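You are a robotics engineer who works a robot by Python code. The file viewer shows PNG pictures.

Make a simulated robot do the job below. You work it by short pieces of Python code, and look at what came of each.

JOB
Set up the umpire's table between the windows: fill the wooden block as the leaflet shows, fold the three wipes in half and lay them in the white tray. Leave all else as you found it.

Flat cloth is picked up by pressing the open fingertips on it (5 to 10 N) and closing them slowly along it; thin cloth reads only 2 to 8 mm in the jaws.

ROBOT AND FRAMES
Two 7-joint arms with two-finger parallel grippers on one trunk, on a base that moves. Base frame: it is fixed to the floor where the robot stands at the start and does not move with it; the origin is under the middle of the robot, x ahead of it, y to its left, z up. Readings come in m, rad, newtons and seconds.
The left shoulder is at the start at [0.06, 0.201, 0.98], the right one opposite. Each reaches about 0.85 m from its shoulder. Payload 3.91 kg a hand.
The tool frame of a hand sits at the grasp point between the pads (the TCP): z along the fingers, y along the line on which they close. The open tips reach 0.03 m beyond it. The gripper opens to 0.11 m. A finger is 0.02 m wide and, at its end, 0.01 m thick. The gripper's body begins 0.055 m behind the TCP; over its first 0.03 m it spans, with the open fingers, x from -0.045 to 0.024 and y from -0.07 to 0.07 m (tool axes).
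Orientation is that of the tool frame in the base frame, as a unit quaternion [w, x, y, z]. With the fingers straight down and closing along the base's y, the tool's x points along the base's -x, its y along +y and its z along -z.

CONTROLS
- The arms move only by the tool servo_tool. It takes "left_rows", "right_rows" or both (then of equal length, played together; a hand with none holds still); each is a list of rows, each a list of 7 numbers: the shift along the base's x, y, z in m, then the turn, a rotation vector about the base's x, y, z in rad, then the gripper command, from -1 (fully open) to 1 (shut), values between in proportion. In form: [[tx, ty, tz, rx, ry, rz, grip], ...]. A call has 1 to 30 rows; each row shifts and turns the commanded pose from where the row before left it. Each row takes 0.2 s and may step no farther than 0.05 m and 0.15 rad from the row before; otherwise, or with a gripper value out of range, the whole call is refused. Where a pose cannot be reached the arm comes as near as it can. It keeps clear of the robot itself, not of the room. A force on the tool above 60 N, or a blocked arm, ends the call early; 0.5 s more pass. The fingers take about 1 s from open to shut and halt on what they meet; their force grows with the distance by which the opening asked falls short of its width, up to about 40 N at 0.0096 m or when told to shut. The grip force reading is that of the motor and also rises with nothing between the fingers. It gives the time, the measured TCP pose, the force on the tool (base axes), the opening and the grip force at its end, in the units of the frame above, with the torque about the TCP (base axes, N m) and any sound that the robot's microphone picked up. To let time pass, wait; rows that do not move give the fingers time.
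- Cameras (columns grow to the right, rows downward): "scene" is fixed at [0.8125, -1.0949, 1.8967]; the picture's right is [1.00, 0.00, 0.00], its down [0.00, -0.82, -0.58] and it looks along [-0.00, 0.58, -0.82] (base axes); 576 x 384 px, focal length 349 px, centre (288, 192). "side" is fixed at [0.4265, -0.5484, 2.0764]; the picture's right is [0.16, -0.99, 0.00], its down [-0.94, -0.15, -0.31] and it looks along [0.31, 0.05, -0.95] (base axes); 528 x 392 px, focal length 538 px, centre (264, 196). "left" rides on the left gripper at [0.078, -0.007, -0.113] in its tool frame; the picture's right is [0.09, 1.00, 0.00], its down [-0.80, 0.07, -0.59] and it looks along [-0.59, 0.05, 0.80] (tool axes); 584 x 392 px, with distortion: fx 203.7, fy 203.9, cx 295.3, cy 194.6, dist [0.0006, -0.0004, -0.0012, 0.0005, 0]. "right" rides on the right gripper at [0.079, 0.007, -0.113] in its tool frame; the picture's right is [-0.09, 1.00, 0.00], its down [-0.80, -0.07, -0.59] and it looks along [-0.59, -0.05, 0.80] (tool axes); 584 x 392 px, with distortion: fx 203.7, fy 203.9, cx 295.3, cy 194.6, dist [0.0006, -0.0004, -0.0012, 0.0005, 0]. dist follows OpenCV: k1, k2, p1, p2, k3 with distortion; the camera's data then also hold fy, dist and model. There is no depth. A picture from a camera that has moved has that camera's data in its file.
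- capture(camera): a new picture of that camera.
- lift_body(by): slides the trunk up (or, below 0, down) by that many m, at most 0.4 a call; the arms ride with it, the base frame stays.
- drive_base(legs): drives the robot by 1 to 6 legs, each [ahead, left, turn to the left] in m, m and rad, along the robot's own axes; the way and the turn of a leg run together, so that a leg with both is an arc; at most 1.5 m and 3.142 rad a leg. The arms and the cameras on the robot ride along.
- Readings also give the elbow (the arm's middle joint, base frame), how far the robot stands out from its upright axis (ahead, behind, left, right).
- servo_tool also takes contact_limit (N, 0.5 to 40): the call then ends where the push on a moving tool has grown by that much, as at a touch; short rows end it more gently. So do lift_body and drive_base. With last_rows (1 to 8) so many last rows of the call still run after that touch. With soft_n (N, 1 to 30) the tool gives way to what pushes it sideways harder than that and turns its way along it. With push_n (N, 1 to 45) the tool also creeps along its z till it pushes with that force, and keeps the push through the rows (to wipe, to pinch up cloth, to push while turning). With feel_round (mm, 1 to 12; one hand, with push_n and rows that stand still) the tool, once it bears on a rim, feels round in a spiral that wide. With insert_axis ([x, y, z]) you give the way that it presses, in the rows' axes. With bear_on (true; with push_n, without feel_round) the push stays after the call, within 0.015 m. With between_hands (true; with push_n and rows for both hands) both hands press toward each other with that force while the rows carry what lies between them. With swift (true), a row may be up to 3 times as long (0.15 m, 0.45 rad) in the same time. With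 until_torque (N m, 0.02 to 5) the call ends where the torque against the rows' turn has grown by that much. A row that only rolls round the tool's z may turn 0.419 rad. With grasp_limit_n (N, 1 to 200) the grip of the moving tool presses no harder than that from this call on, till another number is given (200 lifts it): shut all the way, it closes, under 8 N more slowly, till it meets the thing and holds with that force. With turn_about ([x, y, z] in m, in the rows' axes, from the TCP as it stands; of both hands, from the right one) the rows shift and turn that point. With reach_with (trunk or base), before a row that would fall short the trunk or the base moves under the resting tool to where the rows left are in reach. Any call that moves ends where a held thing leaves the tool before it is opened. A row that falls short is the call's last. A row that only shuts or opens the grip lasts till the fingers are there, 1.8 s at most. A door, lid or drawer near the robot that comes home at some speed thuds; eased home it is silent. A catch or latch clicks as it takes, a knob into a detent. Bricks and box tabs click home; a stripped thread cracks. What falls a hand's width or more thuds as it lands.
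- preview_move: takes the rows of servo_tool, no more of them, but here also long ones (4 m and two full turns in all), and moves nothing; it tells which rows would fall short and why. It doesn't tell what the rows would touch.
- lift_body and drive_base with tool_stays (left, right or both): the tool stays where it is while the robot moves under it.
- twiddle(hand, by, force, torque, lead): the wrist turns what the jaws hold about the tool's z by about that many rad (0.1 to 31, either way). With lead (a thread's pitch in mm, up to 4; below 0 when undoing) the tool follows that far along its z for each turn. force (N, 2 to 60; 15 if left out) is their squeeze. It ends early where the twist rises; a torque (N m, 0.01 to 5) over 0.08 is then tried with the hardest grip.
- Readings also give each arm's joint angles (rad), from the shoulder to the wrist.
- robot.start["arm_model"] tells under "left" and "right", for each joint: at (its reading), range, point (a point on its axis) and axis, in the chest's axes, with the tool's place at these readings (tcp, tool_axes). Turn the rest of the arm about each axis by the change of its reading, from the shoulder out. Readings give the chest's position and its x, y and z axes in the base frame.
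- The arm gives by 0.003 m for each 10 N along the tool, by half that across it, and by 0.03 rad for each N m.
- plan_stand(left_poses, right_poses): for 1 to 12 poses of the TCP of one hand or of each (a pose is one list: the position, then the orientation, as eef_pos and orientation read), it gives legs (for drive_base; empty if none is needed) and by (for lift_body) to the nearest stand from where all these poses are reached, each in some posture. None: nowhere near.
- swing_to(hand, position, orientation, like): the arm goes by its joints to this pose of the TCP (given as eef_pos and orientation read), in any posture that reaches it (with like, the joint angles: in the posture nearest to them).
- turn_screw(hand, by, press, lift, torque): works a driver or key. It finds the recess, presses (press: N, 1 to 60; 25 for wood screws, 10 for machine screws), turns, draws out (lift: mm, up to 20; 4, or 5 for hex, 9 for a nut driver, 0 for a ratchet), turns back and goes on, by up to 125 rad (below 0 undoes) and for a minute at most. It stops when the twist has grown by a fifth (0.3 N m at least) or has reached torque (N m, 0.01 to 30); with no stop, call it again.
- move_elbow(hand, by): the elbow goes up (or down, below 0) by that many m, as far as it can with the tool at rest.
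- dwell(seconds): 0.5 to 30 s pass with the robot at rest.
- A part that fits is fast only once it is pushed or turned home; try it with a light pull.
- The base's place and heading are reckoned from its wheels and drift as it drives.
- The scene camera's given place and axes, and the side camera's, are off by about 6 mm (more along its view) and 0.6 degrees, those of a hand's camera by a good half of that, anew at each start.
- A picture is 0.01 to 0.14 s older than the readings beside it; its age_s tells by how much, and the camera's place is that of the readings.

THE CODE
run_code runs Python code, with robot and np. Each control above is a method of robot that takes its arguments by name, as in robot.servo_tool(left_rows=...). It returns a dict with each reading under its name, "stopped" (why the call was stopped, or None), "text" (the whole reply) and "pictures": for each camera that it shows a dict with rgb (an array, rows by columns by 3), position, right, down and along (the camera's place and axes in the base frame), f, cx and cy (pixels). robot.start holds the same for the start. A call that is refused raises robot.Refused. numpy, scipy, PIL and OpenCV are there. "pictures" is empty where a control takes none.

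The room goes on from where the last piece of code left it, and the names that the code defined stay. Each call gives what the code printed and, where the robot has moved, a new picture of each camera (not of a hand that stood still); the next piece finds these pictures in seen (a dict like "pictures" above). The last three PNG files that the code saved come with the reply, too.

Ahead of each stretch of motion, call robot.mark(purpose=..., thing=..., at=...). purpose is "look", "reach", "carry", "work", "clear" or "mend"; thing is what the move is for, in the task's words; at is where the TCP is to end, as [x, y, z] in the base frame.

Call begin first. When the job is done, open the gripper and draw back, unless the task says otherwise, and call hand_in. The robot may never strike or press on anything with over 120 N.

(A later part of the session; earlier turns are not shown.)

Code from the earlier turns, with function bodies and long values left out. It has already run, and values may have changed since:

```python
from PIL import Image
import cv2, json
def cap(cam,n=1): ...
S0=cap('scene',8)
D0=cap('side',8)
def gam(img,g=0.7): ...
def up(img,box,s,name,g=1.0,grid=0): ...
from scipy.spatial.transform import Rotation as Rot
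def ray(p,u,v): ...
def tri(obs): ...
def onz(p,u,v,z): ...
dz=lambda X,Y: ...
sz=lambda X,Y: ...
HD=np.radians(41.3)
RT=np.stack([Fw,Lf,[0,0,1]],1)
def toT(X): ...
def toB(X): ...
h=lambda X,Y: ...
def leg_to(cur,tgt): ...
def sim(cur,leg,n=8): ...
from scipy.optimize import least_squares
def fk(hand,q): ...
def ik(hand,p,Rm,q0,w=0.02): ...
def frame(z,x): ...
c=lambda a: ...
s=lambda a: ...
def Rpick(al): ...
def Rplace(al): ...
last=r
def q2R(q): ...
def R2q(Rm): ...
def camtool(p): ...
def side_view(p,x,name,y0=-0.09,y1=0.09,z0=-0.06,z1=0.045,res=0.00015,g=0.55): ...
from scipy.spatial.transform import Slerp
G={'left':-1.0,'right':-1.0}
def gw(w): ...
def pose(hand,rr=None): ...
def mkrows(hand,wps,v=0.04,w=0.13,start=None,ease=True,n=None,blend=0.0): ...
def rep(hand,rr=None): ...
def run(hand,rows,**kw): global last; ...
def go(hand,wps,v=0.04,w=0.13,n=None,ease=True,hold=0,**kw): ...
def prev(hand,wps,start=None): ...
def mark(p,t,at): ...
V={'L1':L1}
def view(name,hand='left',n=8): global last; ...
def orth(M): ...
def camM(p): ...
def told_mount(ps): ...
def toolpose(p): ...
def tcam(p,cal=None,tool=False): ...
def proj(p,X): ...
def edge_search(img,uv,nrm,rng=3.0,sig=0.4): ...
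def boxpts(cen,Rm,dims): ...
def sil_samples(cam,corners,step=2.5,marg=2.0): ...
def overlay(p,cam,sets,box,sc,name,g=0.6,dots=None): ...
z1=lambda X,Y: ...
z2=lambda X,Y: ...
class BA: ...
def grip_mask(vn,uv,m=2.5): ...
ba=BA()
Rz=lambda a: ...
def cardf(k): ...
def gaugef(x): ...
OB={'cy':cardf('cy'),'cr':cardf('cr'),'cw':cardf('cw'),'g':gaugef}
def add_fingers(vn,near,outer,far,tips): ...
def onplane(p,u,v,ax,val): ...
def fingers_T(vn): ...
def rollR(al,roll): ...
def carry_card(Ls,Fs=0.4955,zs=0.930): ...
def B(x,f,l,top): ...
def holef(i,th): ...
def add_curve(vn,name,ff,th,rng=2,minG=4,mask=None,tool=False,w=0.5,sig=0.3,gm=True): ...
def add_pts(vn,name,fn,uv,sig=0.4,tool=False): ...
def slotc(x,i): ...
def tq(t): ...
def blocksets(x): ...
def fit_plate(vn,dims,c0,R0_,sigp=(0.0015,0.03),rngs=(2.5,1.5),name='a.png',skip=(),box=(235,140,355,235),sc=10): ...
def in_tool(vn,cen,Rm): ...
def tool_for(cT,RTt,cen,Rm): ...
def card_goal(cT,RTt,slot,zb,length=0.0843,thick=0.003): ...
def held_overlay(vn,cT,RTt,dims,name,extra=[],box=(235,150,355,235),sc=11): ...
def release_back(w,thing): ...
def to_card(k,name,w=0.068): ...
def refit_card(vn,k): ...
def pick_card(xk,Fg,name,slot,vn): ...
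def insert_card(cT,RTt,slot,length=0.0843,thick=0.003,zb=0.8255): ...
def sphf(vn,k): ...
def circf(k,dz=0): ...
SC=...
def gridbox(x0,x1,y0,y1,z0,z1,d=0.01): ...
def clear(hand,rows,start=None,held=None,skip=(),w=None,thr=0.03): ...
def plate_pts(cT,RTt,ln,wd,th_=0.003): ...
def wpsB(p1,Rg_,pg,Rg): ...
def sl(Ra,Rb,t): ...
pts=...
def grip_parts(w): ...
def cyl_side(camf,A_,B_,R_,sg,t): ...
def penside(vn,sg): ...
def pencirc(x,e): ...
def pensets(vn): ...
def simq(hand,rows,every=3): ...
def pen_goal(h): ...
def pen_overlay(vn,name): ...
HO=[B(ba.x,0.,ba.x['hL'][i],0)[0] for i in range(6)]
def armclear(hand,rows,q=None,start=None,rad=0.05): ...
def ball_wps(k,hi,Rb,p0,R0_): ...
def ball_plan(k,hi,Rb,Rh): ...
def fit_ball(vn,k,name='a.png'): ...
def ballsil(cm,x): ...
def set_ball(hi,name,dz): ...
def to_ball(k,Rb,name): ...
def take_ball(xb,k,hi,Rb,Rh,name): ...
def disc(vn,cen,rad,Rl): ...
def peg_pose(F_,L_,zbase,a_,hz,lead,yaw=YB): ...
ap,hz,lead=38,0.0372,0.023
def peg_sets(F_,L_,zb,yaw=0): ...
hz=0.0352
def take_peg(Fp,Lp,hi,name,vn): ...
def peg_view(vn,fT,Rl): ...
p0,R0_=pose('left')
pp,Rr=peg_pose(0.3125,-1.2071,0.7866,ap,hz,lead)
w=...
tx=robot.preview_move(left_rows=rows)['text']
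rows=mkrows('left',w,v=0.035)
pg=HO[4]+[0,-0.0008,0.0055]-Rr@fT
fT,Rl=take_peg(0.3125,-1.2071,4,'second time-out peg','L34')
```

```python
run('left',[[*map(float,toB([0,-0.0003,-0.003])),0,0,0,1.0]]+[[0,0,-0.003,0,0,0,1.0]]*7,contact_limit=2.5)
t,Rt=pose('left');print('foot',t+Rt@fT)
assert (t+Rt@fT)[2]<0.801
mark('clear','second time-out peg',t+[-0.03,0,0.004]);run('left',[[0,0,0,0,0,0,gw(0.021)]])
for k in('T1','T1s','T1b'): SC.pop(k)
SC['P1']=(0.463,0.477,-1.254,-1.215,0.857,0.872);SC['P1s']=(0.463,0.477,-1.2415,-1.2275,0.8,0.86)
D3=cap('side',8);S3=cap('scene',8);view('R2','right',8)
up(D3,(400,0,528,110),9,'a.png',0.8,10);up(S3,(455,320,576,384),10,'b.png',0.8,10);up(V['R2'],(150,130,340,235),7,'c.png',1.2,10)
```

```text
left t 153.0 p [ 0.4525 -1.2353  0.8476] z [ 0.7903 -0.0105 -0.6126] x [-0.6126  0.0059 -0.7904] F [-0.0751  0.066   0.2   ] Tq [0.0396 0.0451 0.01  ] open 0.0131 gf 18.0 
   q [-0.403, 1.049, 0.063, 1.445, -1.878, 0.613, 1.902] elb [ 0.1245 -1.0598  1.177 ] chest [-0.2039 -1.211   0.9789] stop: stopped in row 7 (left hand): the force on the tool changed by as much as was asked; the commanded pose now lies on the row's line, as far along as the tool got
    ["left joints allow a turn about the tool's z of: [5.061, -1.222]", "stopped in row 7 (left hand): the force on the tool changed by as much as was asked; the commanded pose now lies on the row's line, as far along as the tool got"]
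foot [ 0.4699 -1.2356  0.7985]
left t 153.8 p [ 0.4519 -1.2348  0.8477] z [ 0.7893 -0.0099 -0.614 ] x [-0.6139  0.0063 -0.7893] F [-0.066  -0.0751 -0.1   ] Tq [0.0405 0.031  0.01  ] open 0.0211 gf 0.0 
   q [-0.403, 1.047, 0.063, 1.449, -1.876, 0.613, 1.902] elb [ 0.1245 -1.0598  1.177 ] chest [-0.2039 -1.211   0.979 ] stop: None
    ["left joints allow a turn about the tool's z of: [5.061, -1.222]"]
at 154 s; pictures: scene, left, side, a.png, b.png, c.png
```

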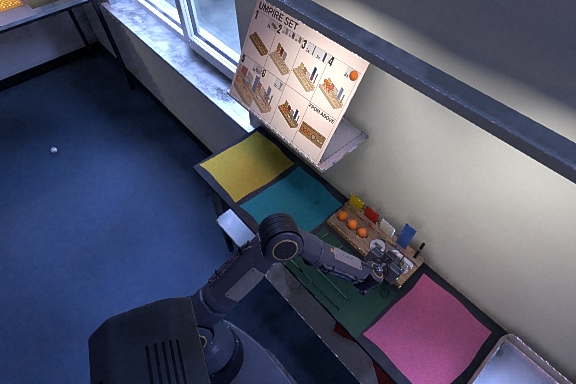

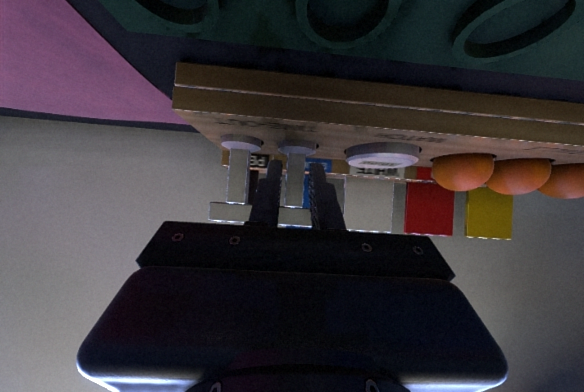

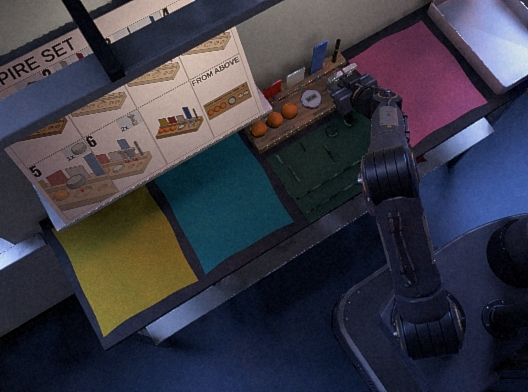

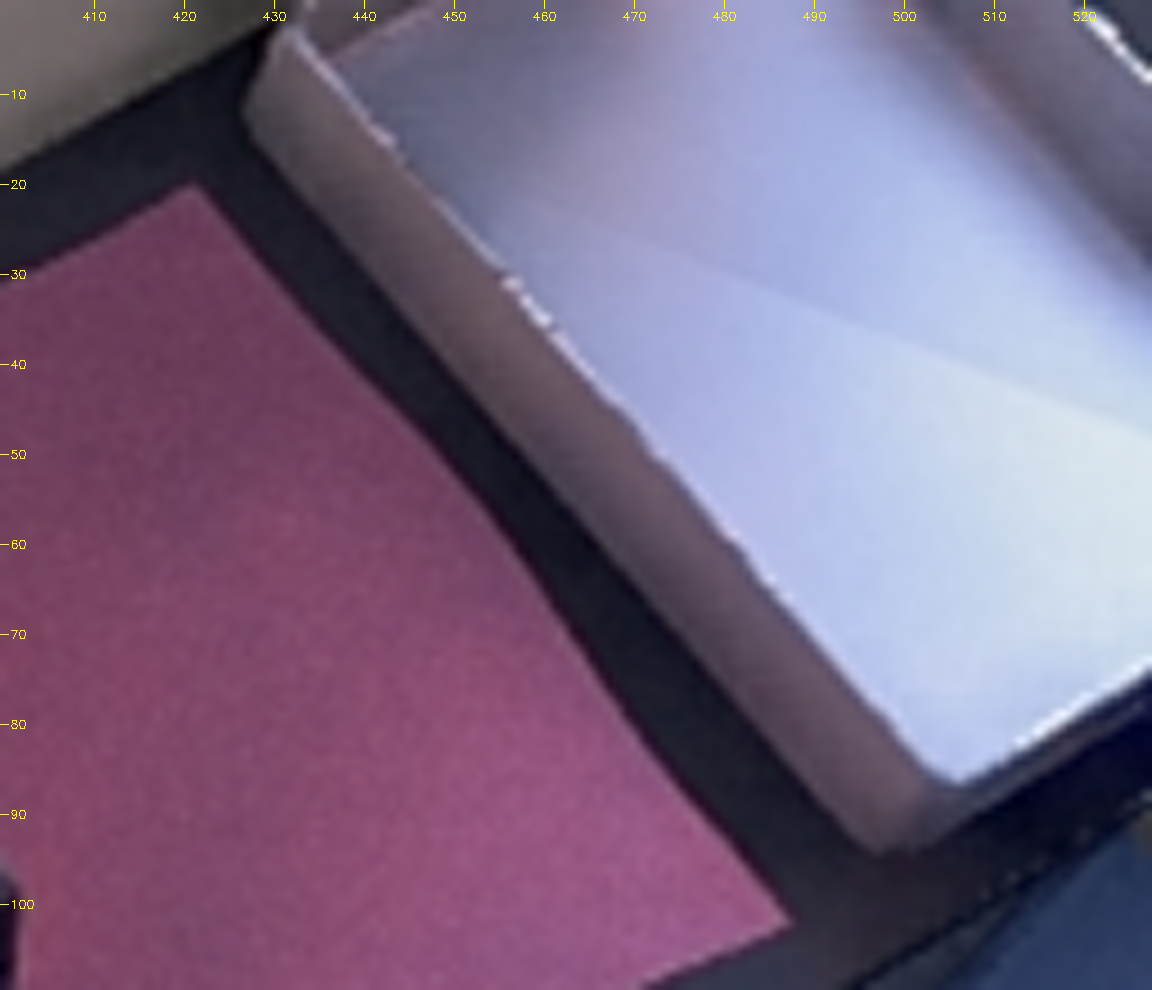

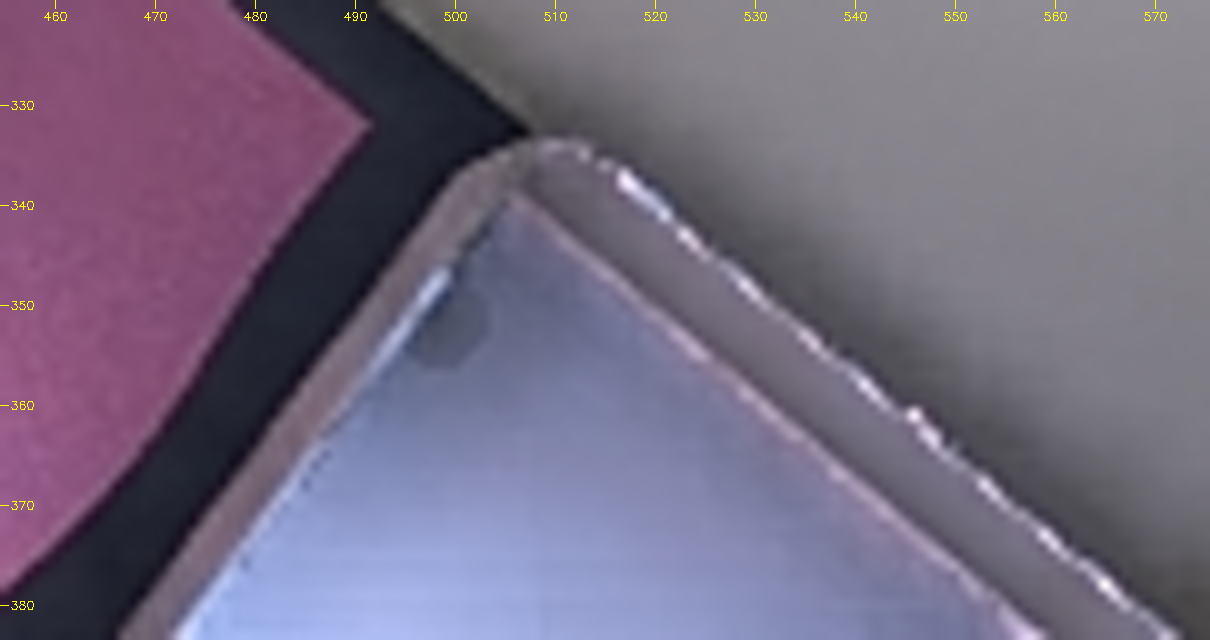

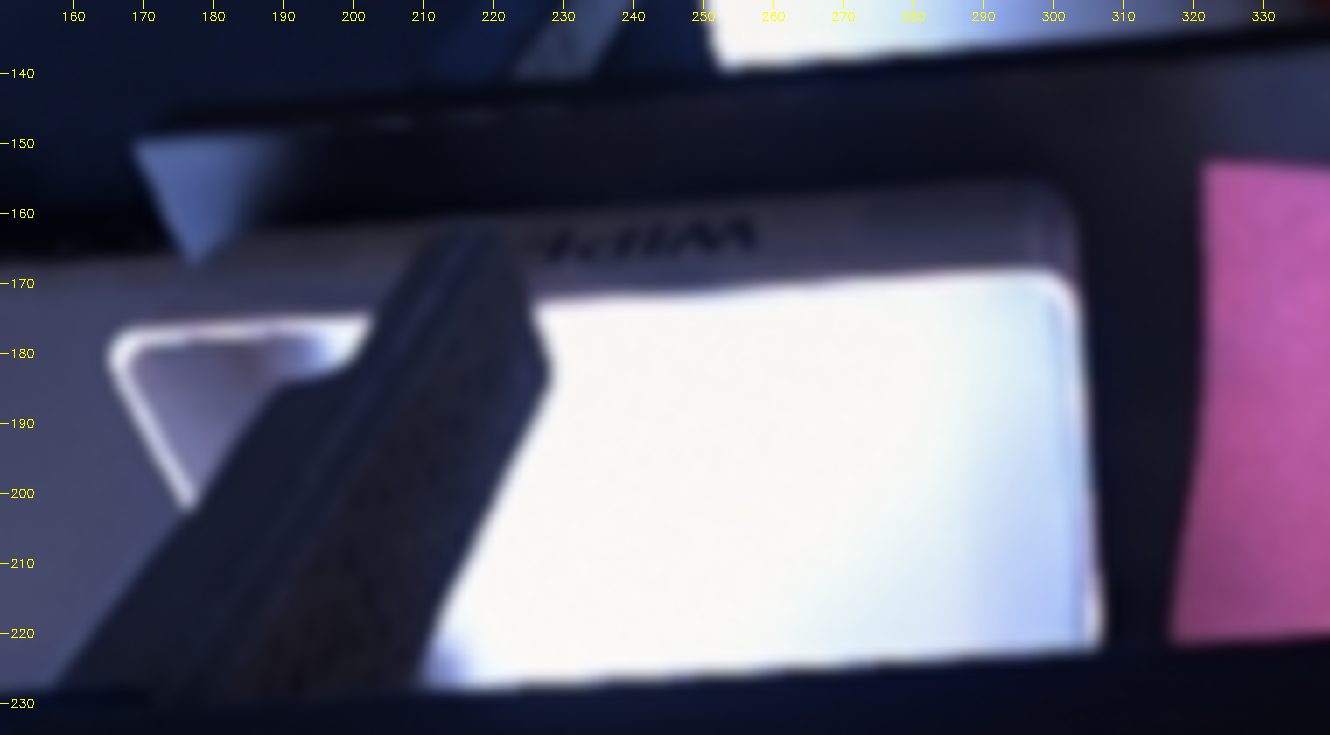

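```python
x=ba.x
def top4(C): return C[1::2]
known={'h1':HO[0],'h2':HO[1],'h3':HO[2],'hw':HO[3],'h5':HO[4],'h6':HO[5],'pen_hole':B(x,x['sl'][0],x['sl'][8],1)[0],'b1':np.array([0.3748,-1.1673,0.805]),'b2':np.array([0.3741,-1.2252,0.805]),'b3':np.array([0.3731,-1.2831,0.805]),'watch':np.array([0.2378,-1.2737,0.806])}
for pre,k in(('y','cy'),('r','cr'),('w','cw')):
    T4=top4(OB[k](x))  # (-,-),(-,+),(+,-),(+,+)
    known.update({pre+'1':T4[3],pre+'2':T4[2],pre+'3':T4[0],pre+'4':T4[1]})
T4=top4(OB['g'](x));known.update(bl1=T4[3],bl2=T4[2],bl3=T4[0],bl4=T4[1])
freep={'yel_fl':((208,674),(398,329)),'yel_fr':((397,563),(471,405)),'teal_fl':((411,548),(480,411)),'pink_br':((842,42),(984,665)),'tab_fl':((212,699),(387,332))}
def fixcam(p,d):
    Rr=Rot.from_rotvec(d[3:]).as_matrix();o={k:p[k] for k in('f','cx','cy','f32')};o['position']=toT(p['position'])+d[:3]
    for k in('right','down','along'):o[k]=Rr@toT(p[k])
    return o
def f(v):
    cD=fixcam(D0,v[:6]);cS=fixcam(S0,v[6:12]);r_=[]
    for k,X in known.items(): r_+=[(proj(cD,X)[0]-dz(*pts[k][0]))/0.4,(proj(cS,X)[0]-sz(*pts[k][1]))/0.4]
    for i,(k,(a,b)) in enumerate(freep.items()):
        X=np.r_[v[12+2*i:14+2*i],0.7835];r_+=[(proj(cD,X)[0]-h(*a))/0.8,(proj(cS,X)[0]-h(*b))/0.8]
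    return np.r_[np.concatenate(r_),v[:12]/np.array([0.01]*3+[0.012]*3+[0.01]*3+[0.012]*3)]
v0=np.r_[np.zeros(12),[0.22,-0.42,0.22,-0.67,0.22,-0.7,0.52,-1.57,0.2,-0.41]]
so=least_squares(f,v0,loss='soft_l1');vD,vS=so.x[:6],so.x[6:12];print(so.x,np.median(np.abs(so.fun)))
def orthoT(cm,f0,f1,l0,l1,z,res,name=None,g=0.7,grid=0.05,half=0.0):
    fs=np.arange(f1,f0,-res);ls=np.arange(l1,l0,-res);Fg,Lg=np.meshgrid(fs,ls,indexing='ij')
    X=np.stack([Fg.ravel(),Lg.ravel(),np.full(Fg.size,z)],1);uv=proj(cm,X)
    uv[(X-cm['position'])@cm['along']<0.01]=-10
    uv=uv.reshape(*Fg.shape,2).astype(np.float32)-(0 if 'dist' in cm else 0.5)
    a=gam(cv2.remap(np.asarray(cm['f32'],np.float32),uv[...,0],uv[...,1],cv2.INTER_CUBIC),g).copy()
    for f_ in np.arange(np.ceil(f0/grid)*grid,f1,grid):
        Y=int(round((f1-f_)/res));cv2.putText(a,'%.2f'%f_,(2,Y+4),0,0.4,(255,255,0),1)
        for l in np.arange(np.ceil(l0/grid)*grid,l1,grid): cv2.circle(a,(int(round((l1-l)/res)),Y),1,(255,255,0),-1)
    for l in np.arange(np.ceil(l0/grid)*grid,l1,grid): cv2.putText(a,'%.2f'%l,(int(round((l1-l)/res))-20,12),0,0.4,(255,255,0),1)
    if name: Image.fromarray(a).save(name)
    return a
cD=fixcam(D3,vD);cS=fixcam(S3,vS)
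Image.fromarray(np.vstack([orthoT(fixcam(S0,vS),0.17,0.6,-1.92,-0.38,0.7835,0.001),orthoT(fixcam(D0,vD),0.17,0.6,-1.92,-0.38,0.7835,0.001)])).save('a.png')
cR=tcam(V['R2'])
print('rim front-left',tri([(cD,505.5,87.3),(cR,301.5,169.5)]),'rim back-left',tri([(cD,432,2),(cS,509,334)]))
for z in(0.83,0.84):
    print(z,'D',[onz(cD,u,v,z) for u,v in[(443,16),(497,79),(520,79),(522,3),(527,8)]],'\n S',[onz(cS,u,v,z) for u,v in[(517.5,338),(565.5,378.5),(499,348),(473,382)]],'\n R',[onz(cR,u,v,z) for u,v in[(166,179),(176,201),(185,176.5),(280,170),(305,200)]])
print('foot',[onz(cD,u,v,0.7835) for u,v in[(427.5,13),(495,94)]],[onz(cS,u,v,0.787) for u,v in[(507,340),(556,381)]])
```

```text
Traceback (most recent call last):
  File "code69", line 21, in <module>
    so=least_squares(f,v0,loss='soft_l1');vD,vS=so.x[:6],so.x[6:12];print(so.x,np.median(np.abs(so.fun)))
  File "code69", line 16, in f
    for k,X in known.items(): r_+=[(proj(cD,X)[0]-dz(*pts[k][0]))/0.4,(proj(cS,X)[0]-sz(*pts[k][1]))/0.4]
                                                      ~~~^^^
TypeError: list indices must be integers or slices, not str
at 154 s; pictures: none, as the robot has not moved
```

```python
PX={'h1':((170,571),(472,185)),'h2':((264,517),(538,245)),'h3':((357,463),(610,307)),'hw':((487,388),(715,400)),'h5':((614,316),(823,494)),'h6':((696,270),(897,559)),
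'pen_hole':((623,156),(979,467)),'b1':((615,559),(587,526)),'b2':((726,495),(682,612)),'b3':((833,430),(777,703)),'watch':((1003,683),(565,893)),
'y1':((385,933),(205,397)),'y2':((495,864),(283,476)),'y3':((608,1030),(155,586)),'y4':((499,1101),(76,507)),
'r1':((509,853),(293,483)),'r2':((611,783),(379,559)),'r3':((734,939),(258,681)),'r4':((633,1013),(173,602)),
'w1':((705,742),(441,633)),'w2':((807,675),(529,719)),'w3':((927,830),(403,846)),'w4':((825,900),(312,756)),
'bl1':((319,823),(289,335)),'bl2':((616,643),(513,548)),'bl3':((669,715),(458,604)),'bl4':((373,898),(235,381))}
def f_(v):
    cD=fixcam(D0,v[:6]);cS=fixcam(S0,v[6:12]);r_=[]
    for k,X in known.items(): r_+=[(proj(cD,X)[0]-dz(*PX[k][0]))/0.4,(proj(cS,X)[0]-sz(*PX[k][1]))/0.4]
    for i,(k,(a,b)) in enumerate(freep.items()):
        X=np.r_[v[12+2*i:14+2*i],0.7835];r_+=[(proj(cD,X)[0]-np.array(a)/2)/0.8,(proj(cS,X)[0]-np.array(b)/2)/0.8]
    return np.r_[np.concatenate(r_),v[:12]/np.array([0.01]*3+[0.012]*3+[0.01]*3+[0.012]*3)]
v0=np.r_[np.zeros(12),[0.22,-0.42,0.22,-0.67,0.22,-0.7,0.52,-1.57,0.2,-0.41]]
so=least_squares(f_,v0,loss='soft_l1');vD,vS=so.x[:6],so.x[6:12];print(so.x,np.median(np.abs(so.fun)))
def orthoT(cm,f0,f1,l0,l1,z,res,name=None,g=0.7,grid=0.05):
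    fs=np.arange(f1,f0,-res);ls=np.arange(l1,l0,-res);Fg,Lg=np.meshgrid(fs,ls,indexing='ij')
    X=np.stack([Fg.ravel(),Lg.ravel(),np.full(Fg.size,z)],1);uv=proj(cm,X)
    uv[(X-cm['position'])@cm['along']<0.01]=-10
    uv=np.clip(uv,-20,1000).reshape(*Fg.shape,2).astype(np.float32)-(0 if 'dist' in cm else 0.5)
    a=gam(cv2.remap(np.asarray(cm['f32'],np.float32),uv[...,0],uv[...,1],cv2.INTER_CUBIC),g).copy()
    for ff in np.arange(np.ceil(f0/grid)*grid,f1,grid):
        Y_=int(round((f1-ff)/res));cv2.putText(a,'%.2f'%ff,(2,Y_+4),0,0.4,(255,255,0),1)
        for l in np.arange(np.ceil(l0/grid)*grid,l1,grid): cv2.circle(a,(int(round((l1-l)/res)),Y_),1,(255,255,0),-1)
    for l in np.arange(np.ceil(l0/grid)*grid,l1,grid): cv2.putText(a,'%.2f'%l,(int(round((l1-l)/res))-20,12),0,0.4,(255,255,0),1)
    if name: Image.fromarray(a).save(name)
    return a
cD=fixcam(D3,vD);cS=fixcam(S3,vS)
Image.fromarray(np.vstack([orthoT(fixcam(S0,vS),0.17,0.6,-1.92,-0.38,0.7835,0.001),orthoT(fixcam(D0,vD),0.17,0.6,-1.92,-0.38,0.7835,0.001)])).save('a.png')
cR=tcam(V['R2'])
print('rim front-left',tri([(cD,505.5,87.3),(cR,301.5,169.5)]),'rim back-left',tri([(cD,432,2),(cS,509,334)]))
for z in(0.83,0.84):
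    print(z,'D',[onz(cD,u,v,z) for u,v in[(443,16),(497,79),(520,79),(522,3),(527,8)]],'\n S',[onz(cS,u,v,z) for u,v in[(517.5,338),(565.5,378.5),(499,348),(473,382)]],'\n R',[onz(cR,u,v,z) for u,v in[(166,179),(176,201),(185,176.5),(280,170),(305,200)]])
print('foot',[onz(cD,u,v,0.7835) for u,v in[(427.5,13),(495,94)]],[onz(cS,u,v,0.787) for u,v in[(507,340),(556,381)]])
```

```text
[ 0.0127  0.0048 -0.0027 -0.0003  0.0049 -0.0142  0.0003  0.0039  0.0077  0.      0.0061 -0.0246  0.2361 -0.4228  0.2285 -0.6732  0.2343 -0.6965  0.517
 -1.5802  0.2101 -0.4137] 0.4045157496917703
rim front-left (array([ 0.2186, -1.6087,  0.8243]), [np.float64(0.0007434709999976106), np.float64(0.0007434709999976711)]) rim back-left (array([ 0.5275, -1.6092,  0.8281]), [np.float64(0.0024286277633115364), np.float64(0.0024286277633115503)])
0.83 D [array([ 0.477 , -1.6059,  0.83  ]), array([ 0.2476, -1.6015,  0.83  ]), array([ 0.2147, -1.6521,  0.83  ]), array([ 0.3915, -1.8157,  0.83  ]), array([ 0.3716, -1.8163,  0.83  ])] 
 S [array([ 0.5313, -1.6299,  0.83  ]), array([ 0.5283, -1.7685,  0.83  ]), array([ 0.4669, -1.6073,  0.83  ]), array([ 0.3352, -1.603 ,  0.83  ])] 
 R [array([ 0.2136, -1.8172,  0.83  ]), array([ 0.2562, -1.8207,  0.83  ]), array([ 0.2119, -1.7863,  0.83  ]), array([ 0.214 , -1.6408,  0.83  ]), array([ 0.2739, -1.6073,  0.83  ])]
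0.84 D [array([ 0.4729, -1.5986,  0.84  ]), array([ 0.2454, -1.5941,  0.84  ]), array([ 0.2128, -1.6443,  0.84  ]), array([ 0.3881, -1.8066,  0.84  ]), array([ 0.3684, -1.8072,  0.84  ])] 
 S [array([ 0.5253, -1.6274,  0.84  ]), array([ 0.5223, -1.7647,  0.84  ]), array([ 0.4615, -1.605 ,  0.84  ]), array([ 0.3311, -1.6007,  0.84  ])] 
 R [array([ 0.208 , -1.8092,  0.84  ]), array([ 0.2491, -1.8126,  0.84  ]), array([ 0.2064, -1.7795,  0.84  ]), array([ 0.2085, -1.6395,  0.84  ]), array([ 0.2661, -1.6072,  0.84  ])]
foot [array([ 0.5278, -1.6096,  0.7835]), array([ 0.2259, -1.601 ,  0.7835])] [array([ 0.5285, -1.6224,  0.787 ]), array([ 0.5279, -1.7697,  0.787 ])]
at 154 s; pictures: a.png
```

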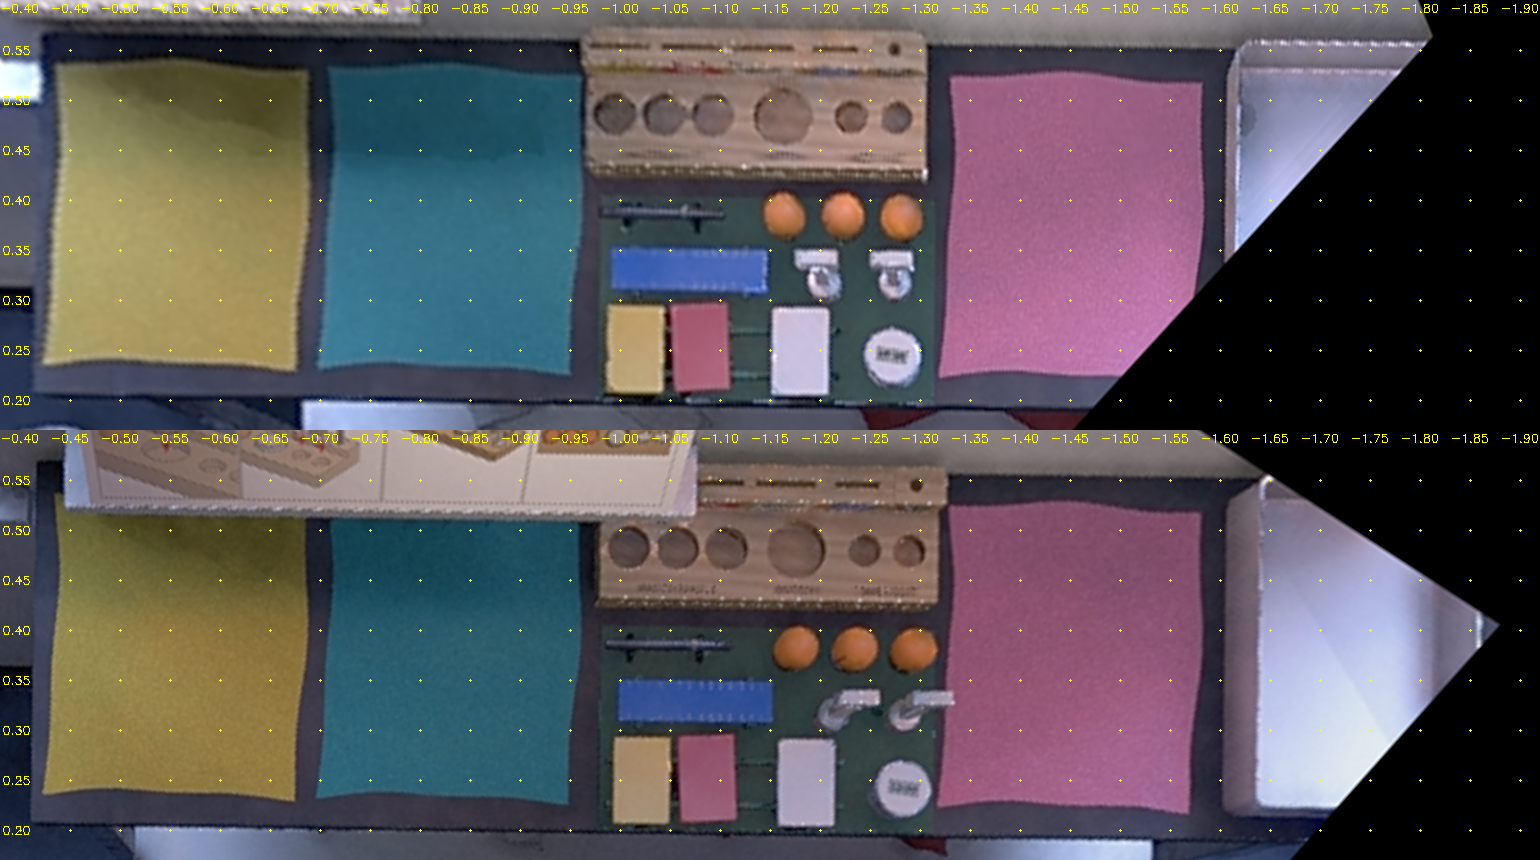

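```python
SC['wall']=(0.555,0.7,-2.5,-0.3,0,2);SC.pop('tray');SC['table']=(0.195,0.56,-1.86,-0.41,0.7,0.7835)
SC.update(trayL=(0.214,0.533,-1.609,-1.603,0.78,0.829),trayR=(0.214,0.533,-1.821,-1.815,0.78,0.829),trayF=(0.212,0.219,-1.821,-1.603,0.78,0.829),trayB=(0.528,0.534,-1.821,-1.603,0.78,0.829))
Rx=lambda a:Rot.from_euler('x',a).as_matrix();Ry=lambda a:Rot.from_euler('y',a).as_matrix()
def pair(cen,phi,opt,bL=0,bR=0,lean=0,d=0.1):
    """cen: middle between the fingertips; phi deg; b: tilt toward the camera side; lean: about the crease (wrist toward -F at phi=0)"""
    out={};Z=Rz(np.radians(phi))
    for hd,sg,b in(('left',1,bL),('right',-1,bR)):
        R_=Z@Ry(-np.radians(lean))@Rz(np.pi/2*(1 if opt==1 else -1))@Rpick(90-b)
        out[hd]=(np.array(cen)+Z@[0,sg*d,0]-R_[:,2]*0.03,R_)
    return out
def rows2(keys,v=0.04,w=0.13,start=None,ease=True,n=None):
    """keys: list of (pairdict, gripL, gripR[, v]); both hands share the timing"""
    st=start or {hd:pose(hd) for hd in('left','right')};H=('left','right')
    Ps={hd:[st[hd][0]]+[k[0][hd][0] for k in keys] for hd in H};Rs={hd:[st[hd][1]]+[k[0][hd][1] for k in keys] for hd in H};Gs={hd:[G[hd]] for hd in H}
    for k in keys:
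        for j,hd in enumerate(H): Gs[hd].append(Gs[hd][-1] if len(k)<=1+j or k[1+j] is None else k[1+j])
    T=[0]
    for i,k in enumerate(keys):
        vv=k[3] if len(k)>3 else v
        T.append(T[-1]+max(max(np.linalg.norm(Ps[hd][i+1]-Ps[hd][i])/vv,Rot.from_matrix(Rs[hd][i+1]@Rs[hd][i].T).magnitude()/w,1e-3) for hd in H))
    tot=T[-1];n=n or max(1,int(np.ceil(tot+(1 if ease and tot>2 else 0))));wt=np.ones(n)
    if ease and n>3: wt[0]=wt[-1]=0.5
    ts=np.clip(np.r_[0,np.cumsum(wt)]/wt.sum()*tot,0,tot);out={}
    for hd in H:
        Pi=np.stack([np.interp(ts,T,np.array(Ps[hd])[:,k]) for k in range(3)],1);Ri=Slerp(T,Rot.from_matrix(np.array(Rs[hd])))(ts);Gi=np.interp(ts,T,Gs[hd])
        out[hd]=[[*map(float,toB(Pi[i]-Pi[i-1])),*map(float,toB((Ri[i]*Ri[i-1].inv()).as_rotvec())),float(np.clip(Gi[i],-1,1))] for i in range(1,n+1)]
    return out
def keyrows(keys,start=None):
    st=start or {hd:pose(hd) for hd in('left','right')};out={}
    for hd in st:
        p_,R_=st[hd];out[hd]=[]
        for k in keys:
            q_,Q_=k[hd];out[hd].append([*map(float,toB(q_-p_)),*map(float,toB(Rot.from_matrix(Q_@R_.T).as_rotvec())),0.9]);p_,R_=q_,Q_
    return out
def emulate(keys,stand):
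    ch=toT(last['chest position']);hd0=np.arctan2(*(RT.T@np.array(last['chest axes']).T)[[1,0],0]);Z=Rz(hd0-np.radians(stand[2]))
    ks=[{hd:(Z@(k[hd][0]-[stand[0],stand[1],stand[3] if len(stand)>3 else 0])+[ch[0],ch[1],0],Z@k[hd][1]) for hd in k} for k in keys]
    kr=keyrows(ks);return robot.preview_move(left_rows=kr['left'],right_rows=kr['right'])['text']
def seq(opt,dirn,lean=20,bf=12,bn=22):
    sg=-1 if opt==1 else 1;bL,bR=(bf,bn) if opt==1 else (bn,bf)
    L0_,L1_=(-1.79,-1.675) if dirn>0 else (-1.635,-1.75);ln=lean*dirn*(-1 if opt==1 else 1)
    return [pair([0.33,-1.50,0.88],0,opt),pair([0.375,-1.455,0.784],0,opt),pair([0.35,-1.48,0.98],0,opt),pair([0.35,-1.6,0.99],45*sg,opt,bL/2,bR/2),pair([0.373,L0_,0.98],90*sg,opt,bL,bR),pair([0.373,L0_,0.91],90*sg,opt,bL,bR),pair([0.373,L1_,0.795],90*sg,opt,bL,bR,ln)]
print(pair([0.373,-1.675,0.795],-90,1,12,22,-20))
for stand in[(-0.17,-1.70,0),(-0.17,-1.62,0)]:
    for opt in(1,2):
        for dirn in(1,-1): print(stand,opt,dirn,emulate(seq(opt,dirn),stand))
```

```text
{'left': (array([ 0.4668, -1.685 ,  0.8226]), array([[-0.9781,  0.    ,  0.2079],
       [ 0.0711,  0.9397,  0.3345],
       [-0.1954,  0.342 , -0.9192]])), 'right': (array([ 0.2618, -1.6845,  0.8211]), array([[-0.9272,  0.    ,  0.3746],
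       [ 0.1281,  0.9397,  0.3171],
       [-0.352 ,  0.342 , -0.8713]]))}
(-0.17, -1.7, 0) 1 1 every row is in reach
(-0.17, -1.7, 0) 1 -1 every row is in reach
(-0.17, -1.7, 0) 2 1 every row is in reach
(-0.17, -1.7, 0) 2 -1 every row is in reach
(-0.17, -1.62, 0) 1 1 left hand would fall short: row 5, 6, 7 (row 5: joint 4 at its end (1 is at the shoulder); short by 0.078 m and 0.244 rad; another posture of the arm reaches the last pose; with reach_with the robot looks for a place from which the rows are in reach)
(-0.17, -1.62, 0) 1 -1 every row is in reach
(-0.17, -1.62, 0) 2 1 left hand would fall short: row 5 (row 5: the arm would meet the other arm; short by 0.007 m and 0.017 rad; another posture of the arm reaches the last pose; with reach_with the robot looks for a place from which the rows are in reach)
(-0.17, -1.62, 0) 2 -1 every row is in reach
at 154 s; pictures: scene, side
```

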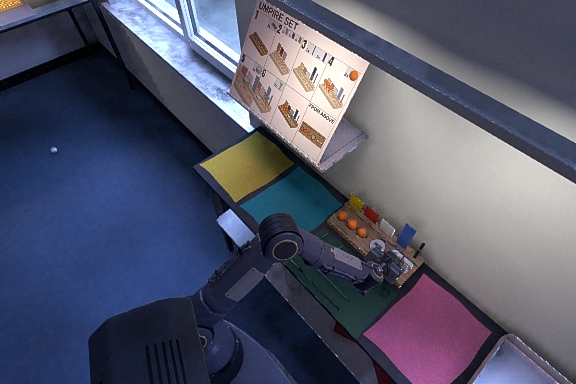

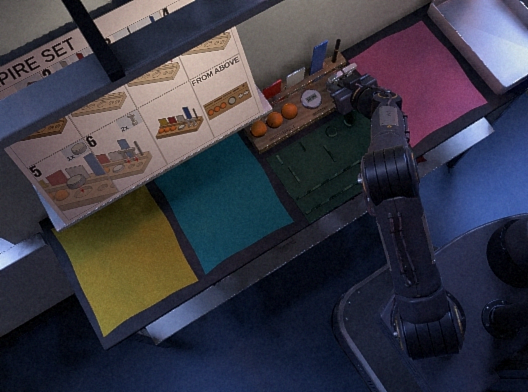

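```python
def seq2(lean,bf,bn,L1_=-1.75):
    return [pair([0.33,-1.50,0.88],0,2),pair([0.375,-1.455,0.784],0,2),pair([0.35,-1.48,0.98],0,2,lean=lean),pair([0.35,-1.56,0.99],45,2,bn/2,bf/2,lean),pair([0.373,-1.635,0.98],90,2,bn,bf,lean),pair([0.373,-1.635,0.91],90,2,bn,bf,lean),pair([0.373,L1_,0.795],90,2,bn,bf,lean),pair([0.373,L1_-0.03,0.80],90,2,bn,bf,lean),pair([0.35,L1_-0.03,0.90],90,2,bn,bf,lean)]
for stand in[(-0.17,-1.70,0),(-0.17,-1.75,0),(-0.16,-1.72,10)]:
    for lean,bf,bn in[(20,10,15),(20,10,25),(10,5,10),(20,0,0)]: print(stand,lean,bf,bn,emulate(seq2(lean,bf,bn),stand))
ks=seq2(20,10,15);G0=dict(G);G.update(left=0.95,right=0.95)
rr=rows2([(k,) for k in ks[2:]],start=ks[1])
for hd in rr: clear(hd,rr[hd],start=ks[1][hd])
ky=[pair([0.386,-0.557,0.784],0,2),pair([0.365,-0.557,0.82],0,2,lean=15),pair([0.32,-0.557,0.88],0,2,lean=20),pair([0.26,-0.557,0.985],0,2,lean=20)]
rr=rows2([(k,) for k in ky[1:]],start=ky[0])
for hd in rr: clear(hd,rr[hd],start=ky[0][hd],thr=0.05)
G.update(G0)
```

```text
(-0.17, -1.7, 0) 20 10 15 every row is in reach
(-0.17, -1.7, 0) 20 10 25 every row is in reach
(-0.17, -1.7, 0) 10 5 10 every row is in reach
(-0.17, -1.7, 0) 20 0 0 every row is in reach
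(-0.17, -1.75, 0) 20 10 15 every row is in reach
(-0.17, -1.75, 0) 20 10 25 every row is in reach
(-0.17, -1.75, 0) 10 5 10 right hand would fall short: row 5, 6 (row 5: joint 4 at its end (1 is at the shoulder); short by 0.02 m and 0.244 rad; another posture of the arm reaches the last pose; with reach_with the robot looks for a place from which the rows are in reach)
(-0.17, -1.75, 0) 20 0 0 right hand would fall short: row 5, 6 (row 5: joint 4 at its end (1 is at the shoulder); short by 0.012 m and 0.14 rad; another posture of the arm reaches the last pose; with reach_with the robot looks for a place from which the rows are in reach)
(-0.16, -1.72, 10) 20 10 15 every row is in reach
(-0.16, -1.72, 10) 20 10 25 every row is in reach
(-0.16, -1.72, 10) 10 5 10 every row is in reach
(-0.16, -1.72, 10) 20 0 0 every row is in reach
27 rows; fing-trayR 8mm@23, fing-table 9mm@22, body-trayR 21mm@22, body-trayF 21mm@22
27 rows; fing-trayR 8mm@23, fing-table 10mm@0, body-trayR 25mm@22
8 rows; fing-table 4mm@0, wrist-shelf 20mm@1, body-shelf 47mm@4
8 rows; fing-table 4mm@0, wrist-shelf 6mm@1, body-shelf 47mm@4
at 154 s; pictures: scene, side
```

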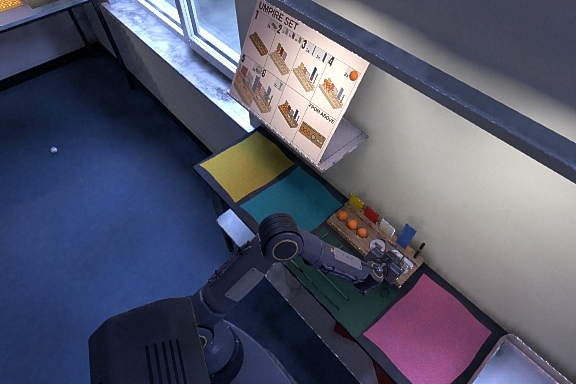

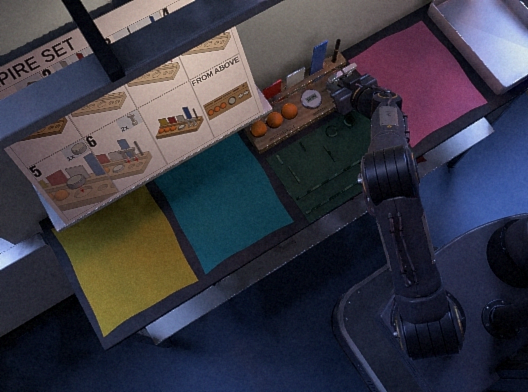

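```python
def run2(rr,**kw):
    global last
    n=len(rr['left'])
    for i in range(0,n,30):
        last=robot.servo_tool(left_rows=rr['left'][i:i+30],right_rows=rr['right'][i:i+30],**kw)
        for hd in rr: G[hd]=rr[hd][i:i+30][-1][6]
        if last['stopped']: break
    rep2();return last
def rep2():
    for hd in('left','right'):
        p,Rm=pose(hd);print(hd,'p',p,'z',Rm[:,2].round(3),'F',toT(last[hd+'_force']).round(1),'open',last[hd+'_opening'],'gf',last[hd+'_grip_force'],'q',np.round(last[hd+'_joint angles'],2),'elb',toT(last[hd+'_elbow']).round(3))
    print('t',last['t'],'chest',toT(last['chest position']),'stop',last['stopped'],[l for l in last['text'].split('\n') if not any(l.startswith(k) for k in('t:','left_','right_','trunk travel','robot x','stands out','chest ','left joints','right joints'))])
def prev2(rr): return robot.preview_move(left_rows=rr['left'][:30],right_rows=rr['right'][:30])['text']
pL,RL=pose('left');pR,RR=pose('right')
hov=pair([0.3725,-1.4585,0.835],-2.0,2)
k1={'left':(pL+[-0.03,0,0.004],RL),'right':(pR*0.85+hov['right'][0]*0.15,sl(RR,hov['right'][1],0.15))}
k2={'left':(np.array([0.375,-1.27,0.895]),sl(RL,hov['left'][1],0.35)),'right':(pR*0.5+hov['right'][0]*0.5+[0,-0.02,0.01],sl(RR,hov['right'][1],0.5))}
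rr=rows2([(k1,None,gw(0.1),0.02),(k2,gw(0.035),gw(0.07)),(hov,gw(0.05),gw(0.05))])
for hd in rr: clear(hd,rr[hd])
tx=prev2(rr);print(tx);assert 'every row' in tx
mark('reach','pink wipe',hov['left'][0]-[0,0,0.05]);run2(rr)
```

```text
17 rows; fing-P1s 3mm@0, fing-P1 6mm@0, fing-P2 7mm@0, fing-P2s 13mm@0, fing-block 13mm@0, fing-watchP 21mm@0
17 rows; fing-trayL 29mm@14
every row is in reach
left p [ 0.3773 -1.3584  0.8645] z [-0.007  0.001 -1.   ] F [ 0.2 -0.3  0.2] open 0.0502 gf 0.1 q [-0.48  1.44  0.61  0.46 -0.88  1.57 -0.82] elb [ 0.153 -1.139  1.073]
right p [ 0.3689 -1.5587  0.8641] z [-0.002  0.006 -1.   ] F [-0.1 -0.   0.4] open 0.0514 gf 0.0 q [ 0.07  0.77 -0.23  1.17 -0.19  1.14  1.44] elb [ 0.086 -1.512  1.202]
t 157.7 chest [-0.203  -1.2113  0.979 ] stop None []
at 158 s; pictures: scene, right, left, side
```

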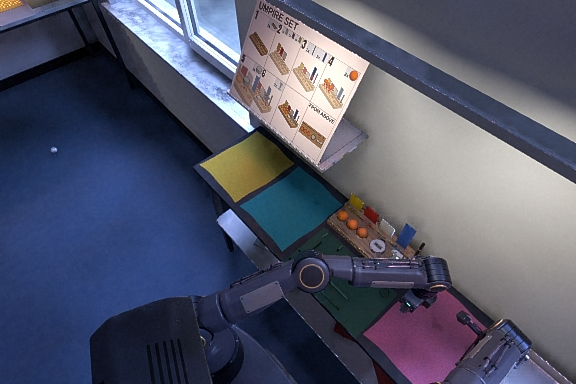

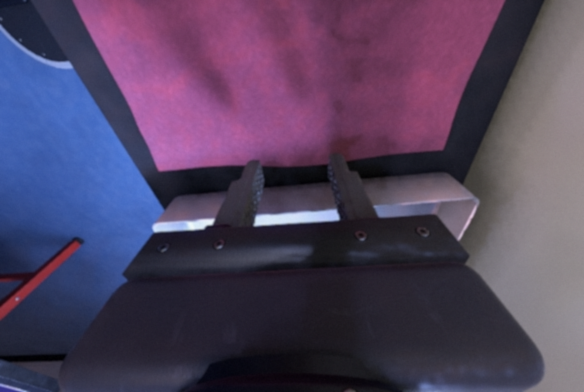

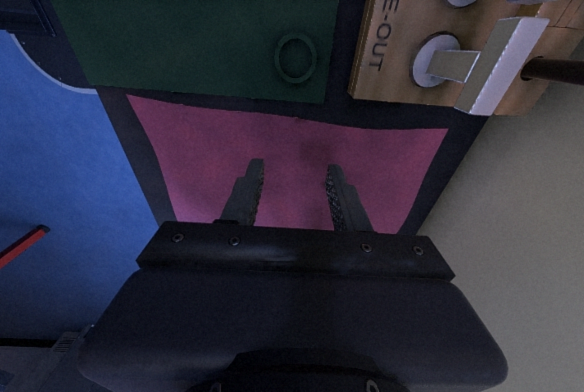

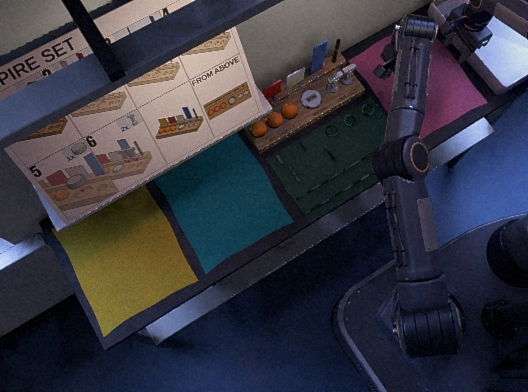

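```python
view('L36','left',8);view('R3','right',8)
cl,cr=tcam(V['L36']),tcam(V['R3'])
print(tri([(cl,46,229),(cr,80,241)]))
up(V['L36'],(0,180,150,392),5,'a.png',0.55,10);up(V['R3'],(0,200,150,392),5,'b.png',0.6,10)
Image.fromarray(np.hstack([orthoT(cl,-0.8,0.6,-3.4,-1.0,0.0,0.004,grid=0.2,g=0.55),orthoT(cr,-0.8,0.6,-3.4,-1.0,0.0,0.004,grid=0.2,g=0.6)])).save('c.png')
```

```text
(array([-1.3266, -2.4306, -0.0187]), [np.float64(0.004923381932727592), np.float64(0.004923381932727972)])
at 158 s; pictures: a.png, b.png, c.png
```

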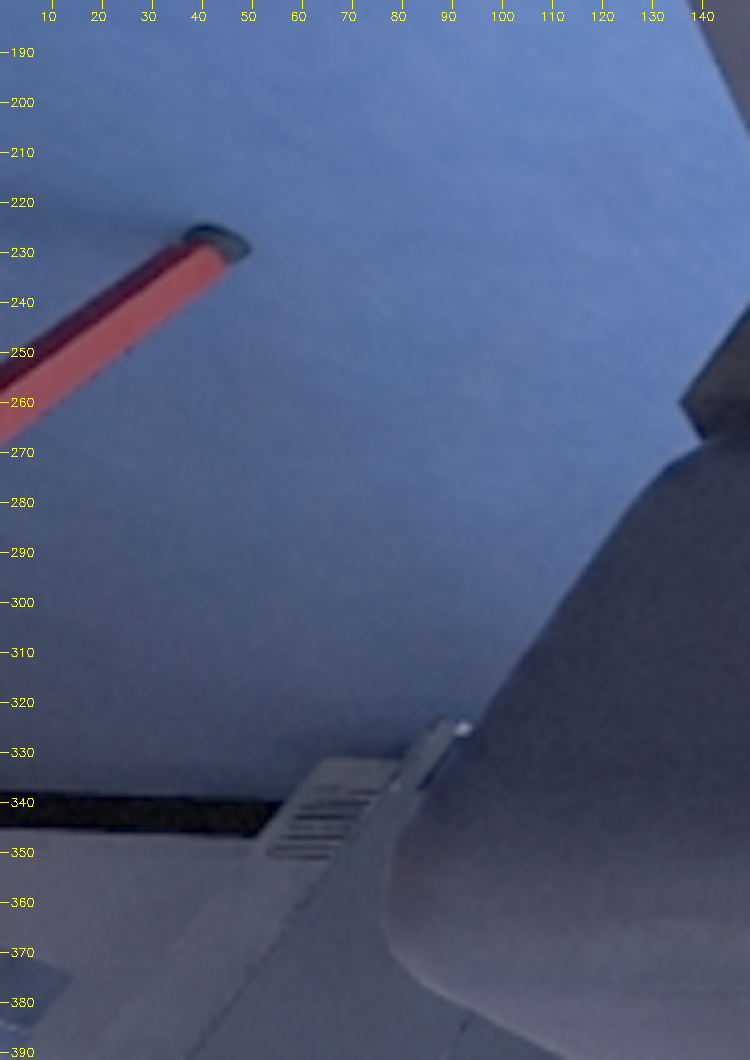

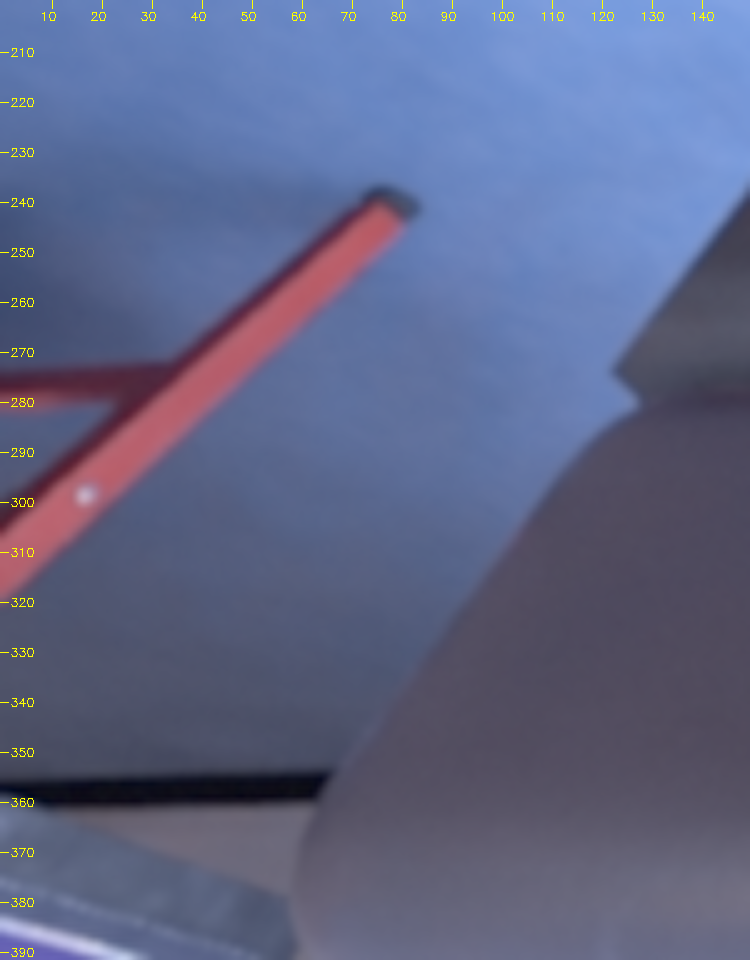

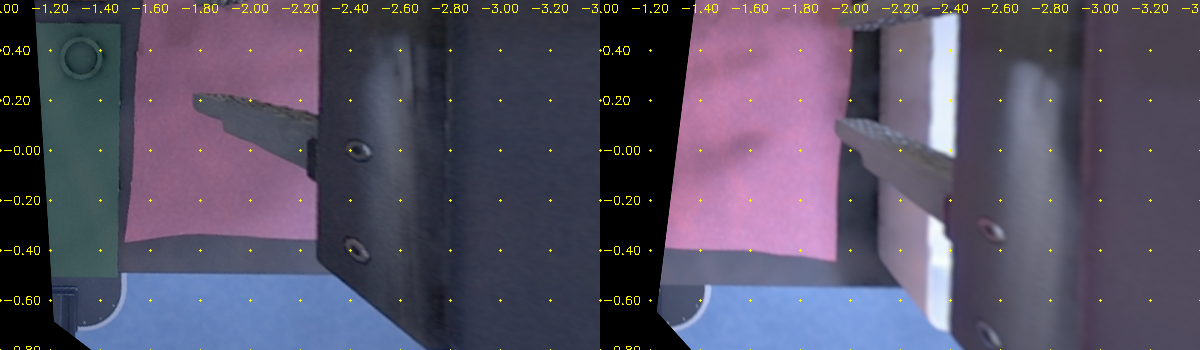

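```python
for stand in[(-0.175,-1.66,0)]:
    for lean,bf,bn in[(20,10,15),(15,8,15)]: print(stand,lean,bf,bn,emulate(seq2(lean,bf,bn),stand))
def basepose():
    x,y,hh=last['robot x, y, heading'];return x,y,hh
def drive_to(F_,L_,hd=0.0,**kw):
    global last
    leg=[float(v) for v in leg_to(basepose(),(*toB([F_,L_,0])[:2],HD+np.radians(hd)))];print('leg',leg)
    last=robot.drive_base(legs=[leg],**kw);rep2();print('base',toT([*basepose()[:2],0]),np.degrees(basepose()[2]-HD))
print(toT([*basepose()[:2],0]),np.degrees(basepose()[2]-HD))
mark('reach','pink wipe',pose('left')[0])
drive_to(-0.178,-1.66,-0.7,tool_stays='both')
view('L37','left',6);view('R4','right',6)
def ortho2(a,b,l0,l1,name,z=0.7835):
    Image.fromarray(np.hstack([orthoT(tcam(V[a]),0.18,0.57,l0,l1,z,0.0005,g=0.6),orthoT(tcam(V[b]),0.18,0.57,l0,l1,z,0.0005,g=0.7)])).save(name)
ortho2('L37','R4',-1.65,-1.27,'a.png')
```

```text
(-0.175, -1.66, 0) 20 10 15 every row is in reach
(-0.175, -1.66, 0) 15 8 15 every row is in reach
[-0.2072 -1.2111  0.    ] -0.3335176481461419
leg [0.033292104969154614, -0.4486686358600393, -0.006396323690302186]
left p [ 0.378 -1.347  0.865] z [-0.006 -0.001 -1.   ] F [-0.  -0.6  0.3] open 0.0502 gf 0.1 q [ 0.53  0.78  0.67  1.35 -0.85  1.27 -1.29] elb [ 0.093 -1.256  1.165]
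right p [ 0.3709 -1.5474  0.8645] z [-0.006 -0.002 -1.   ] F [-0.1 -0.1  0.2] open 0.0514 gf 0.1 q [-0.66  1.16 -0.18  0.94 -0.13  1.25  2.23] elb [ 0.13  -1.721  1.171]
t 167.1 chest [-0.1713 -1.6502  0.9793] stop None []
base [-0.1709 -1.6536  0.    ] -0.6199965457115537
at 167 s; pictures: scene, right, left, side, a.png
```

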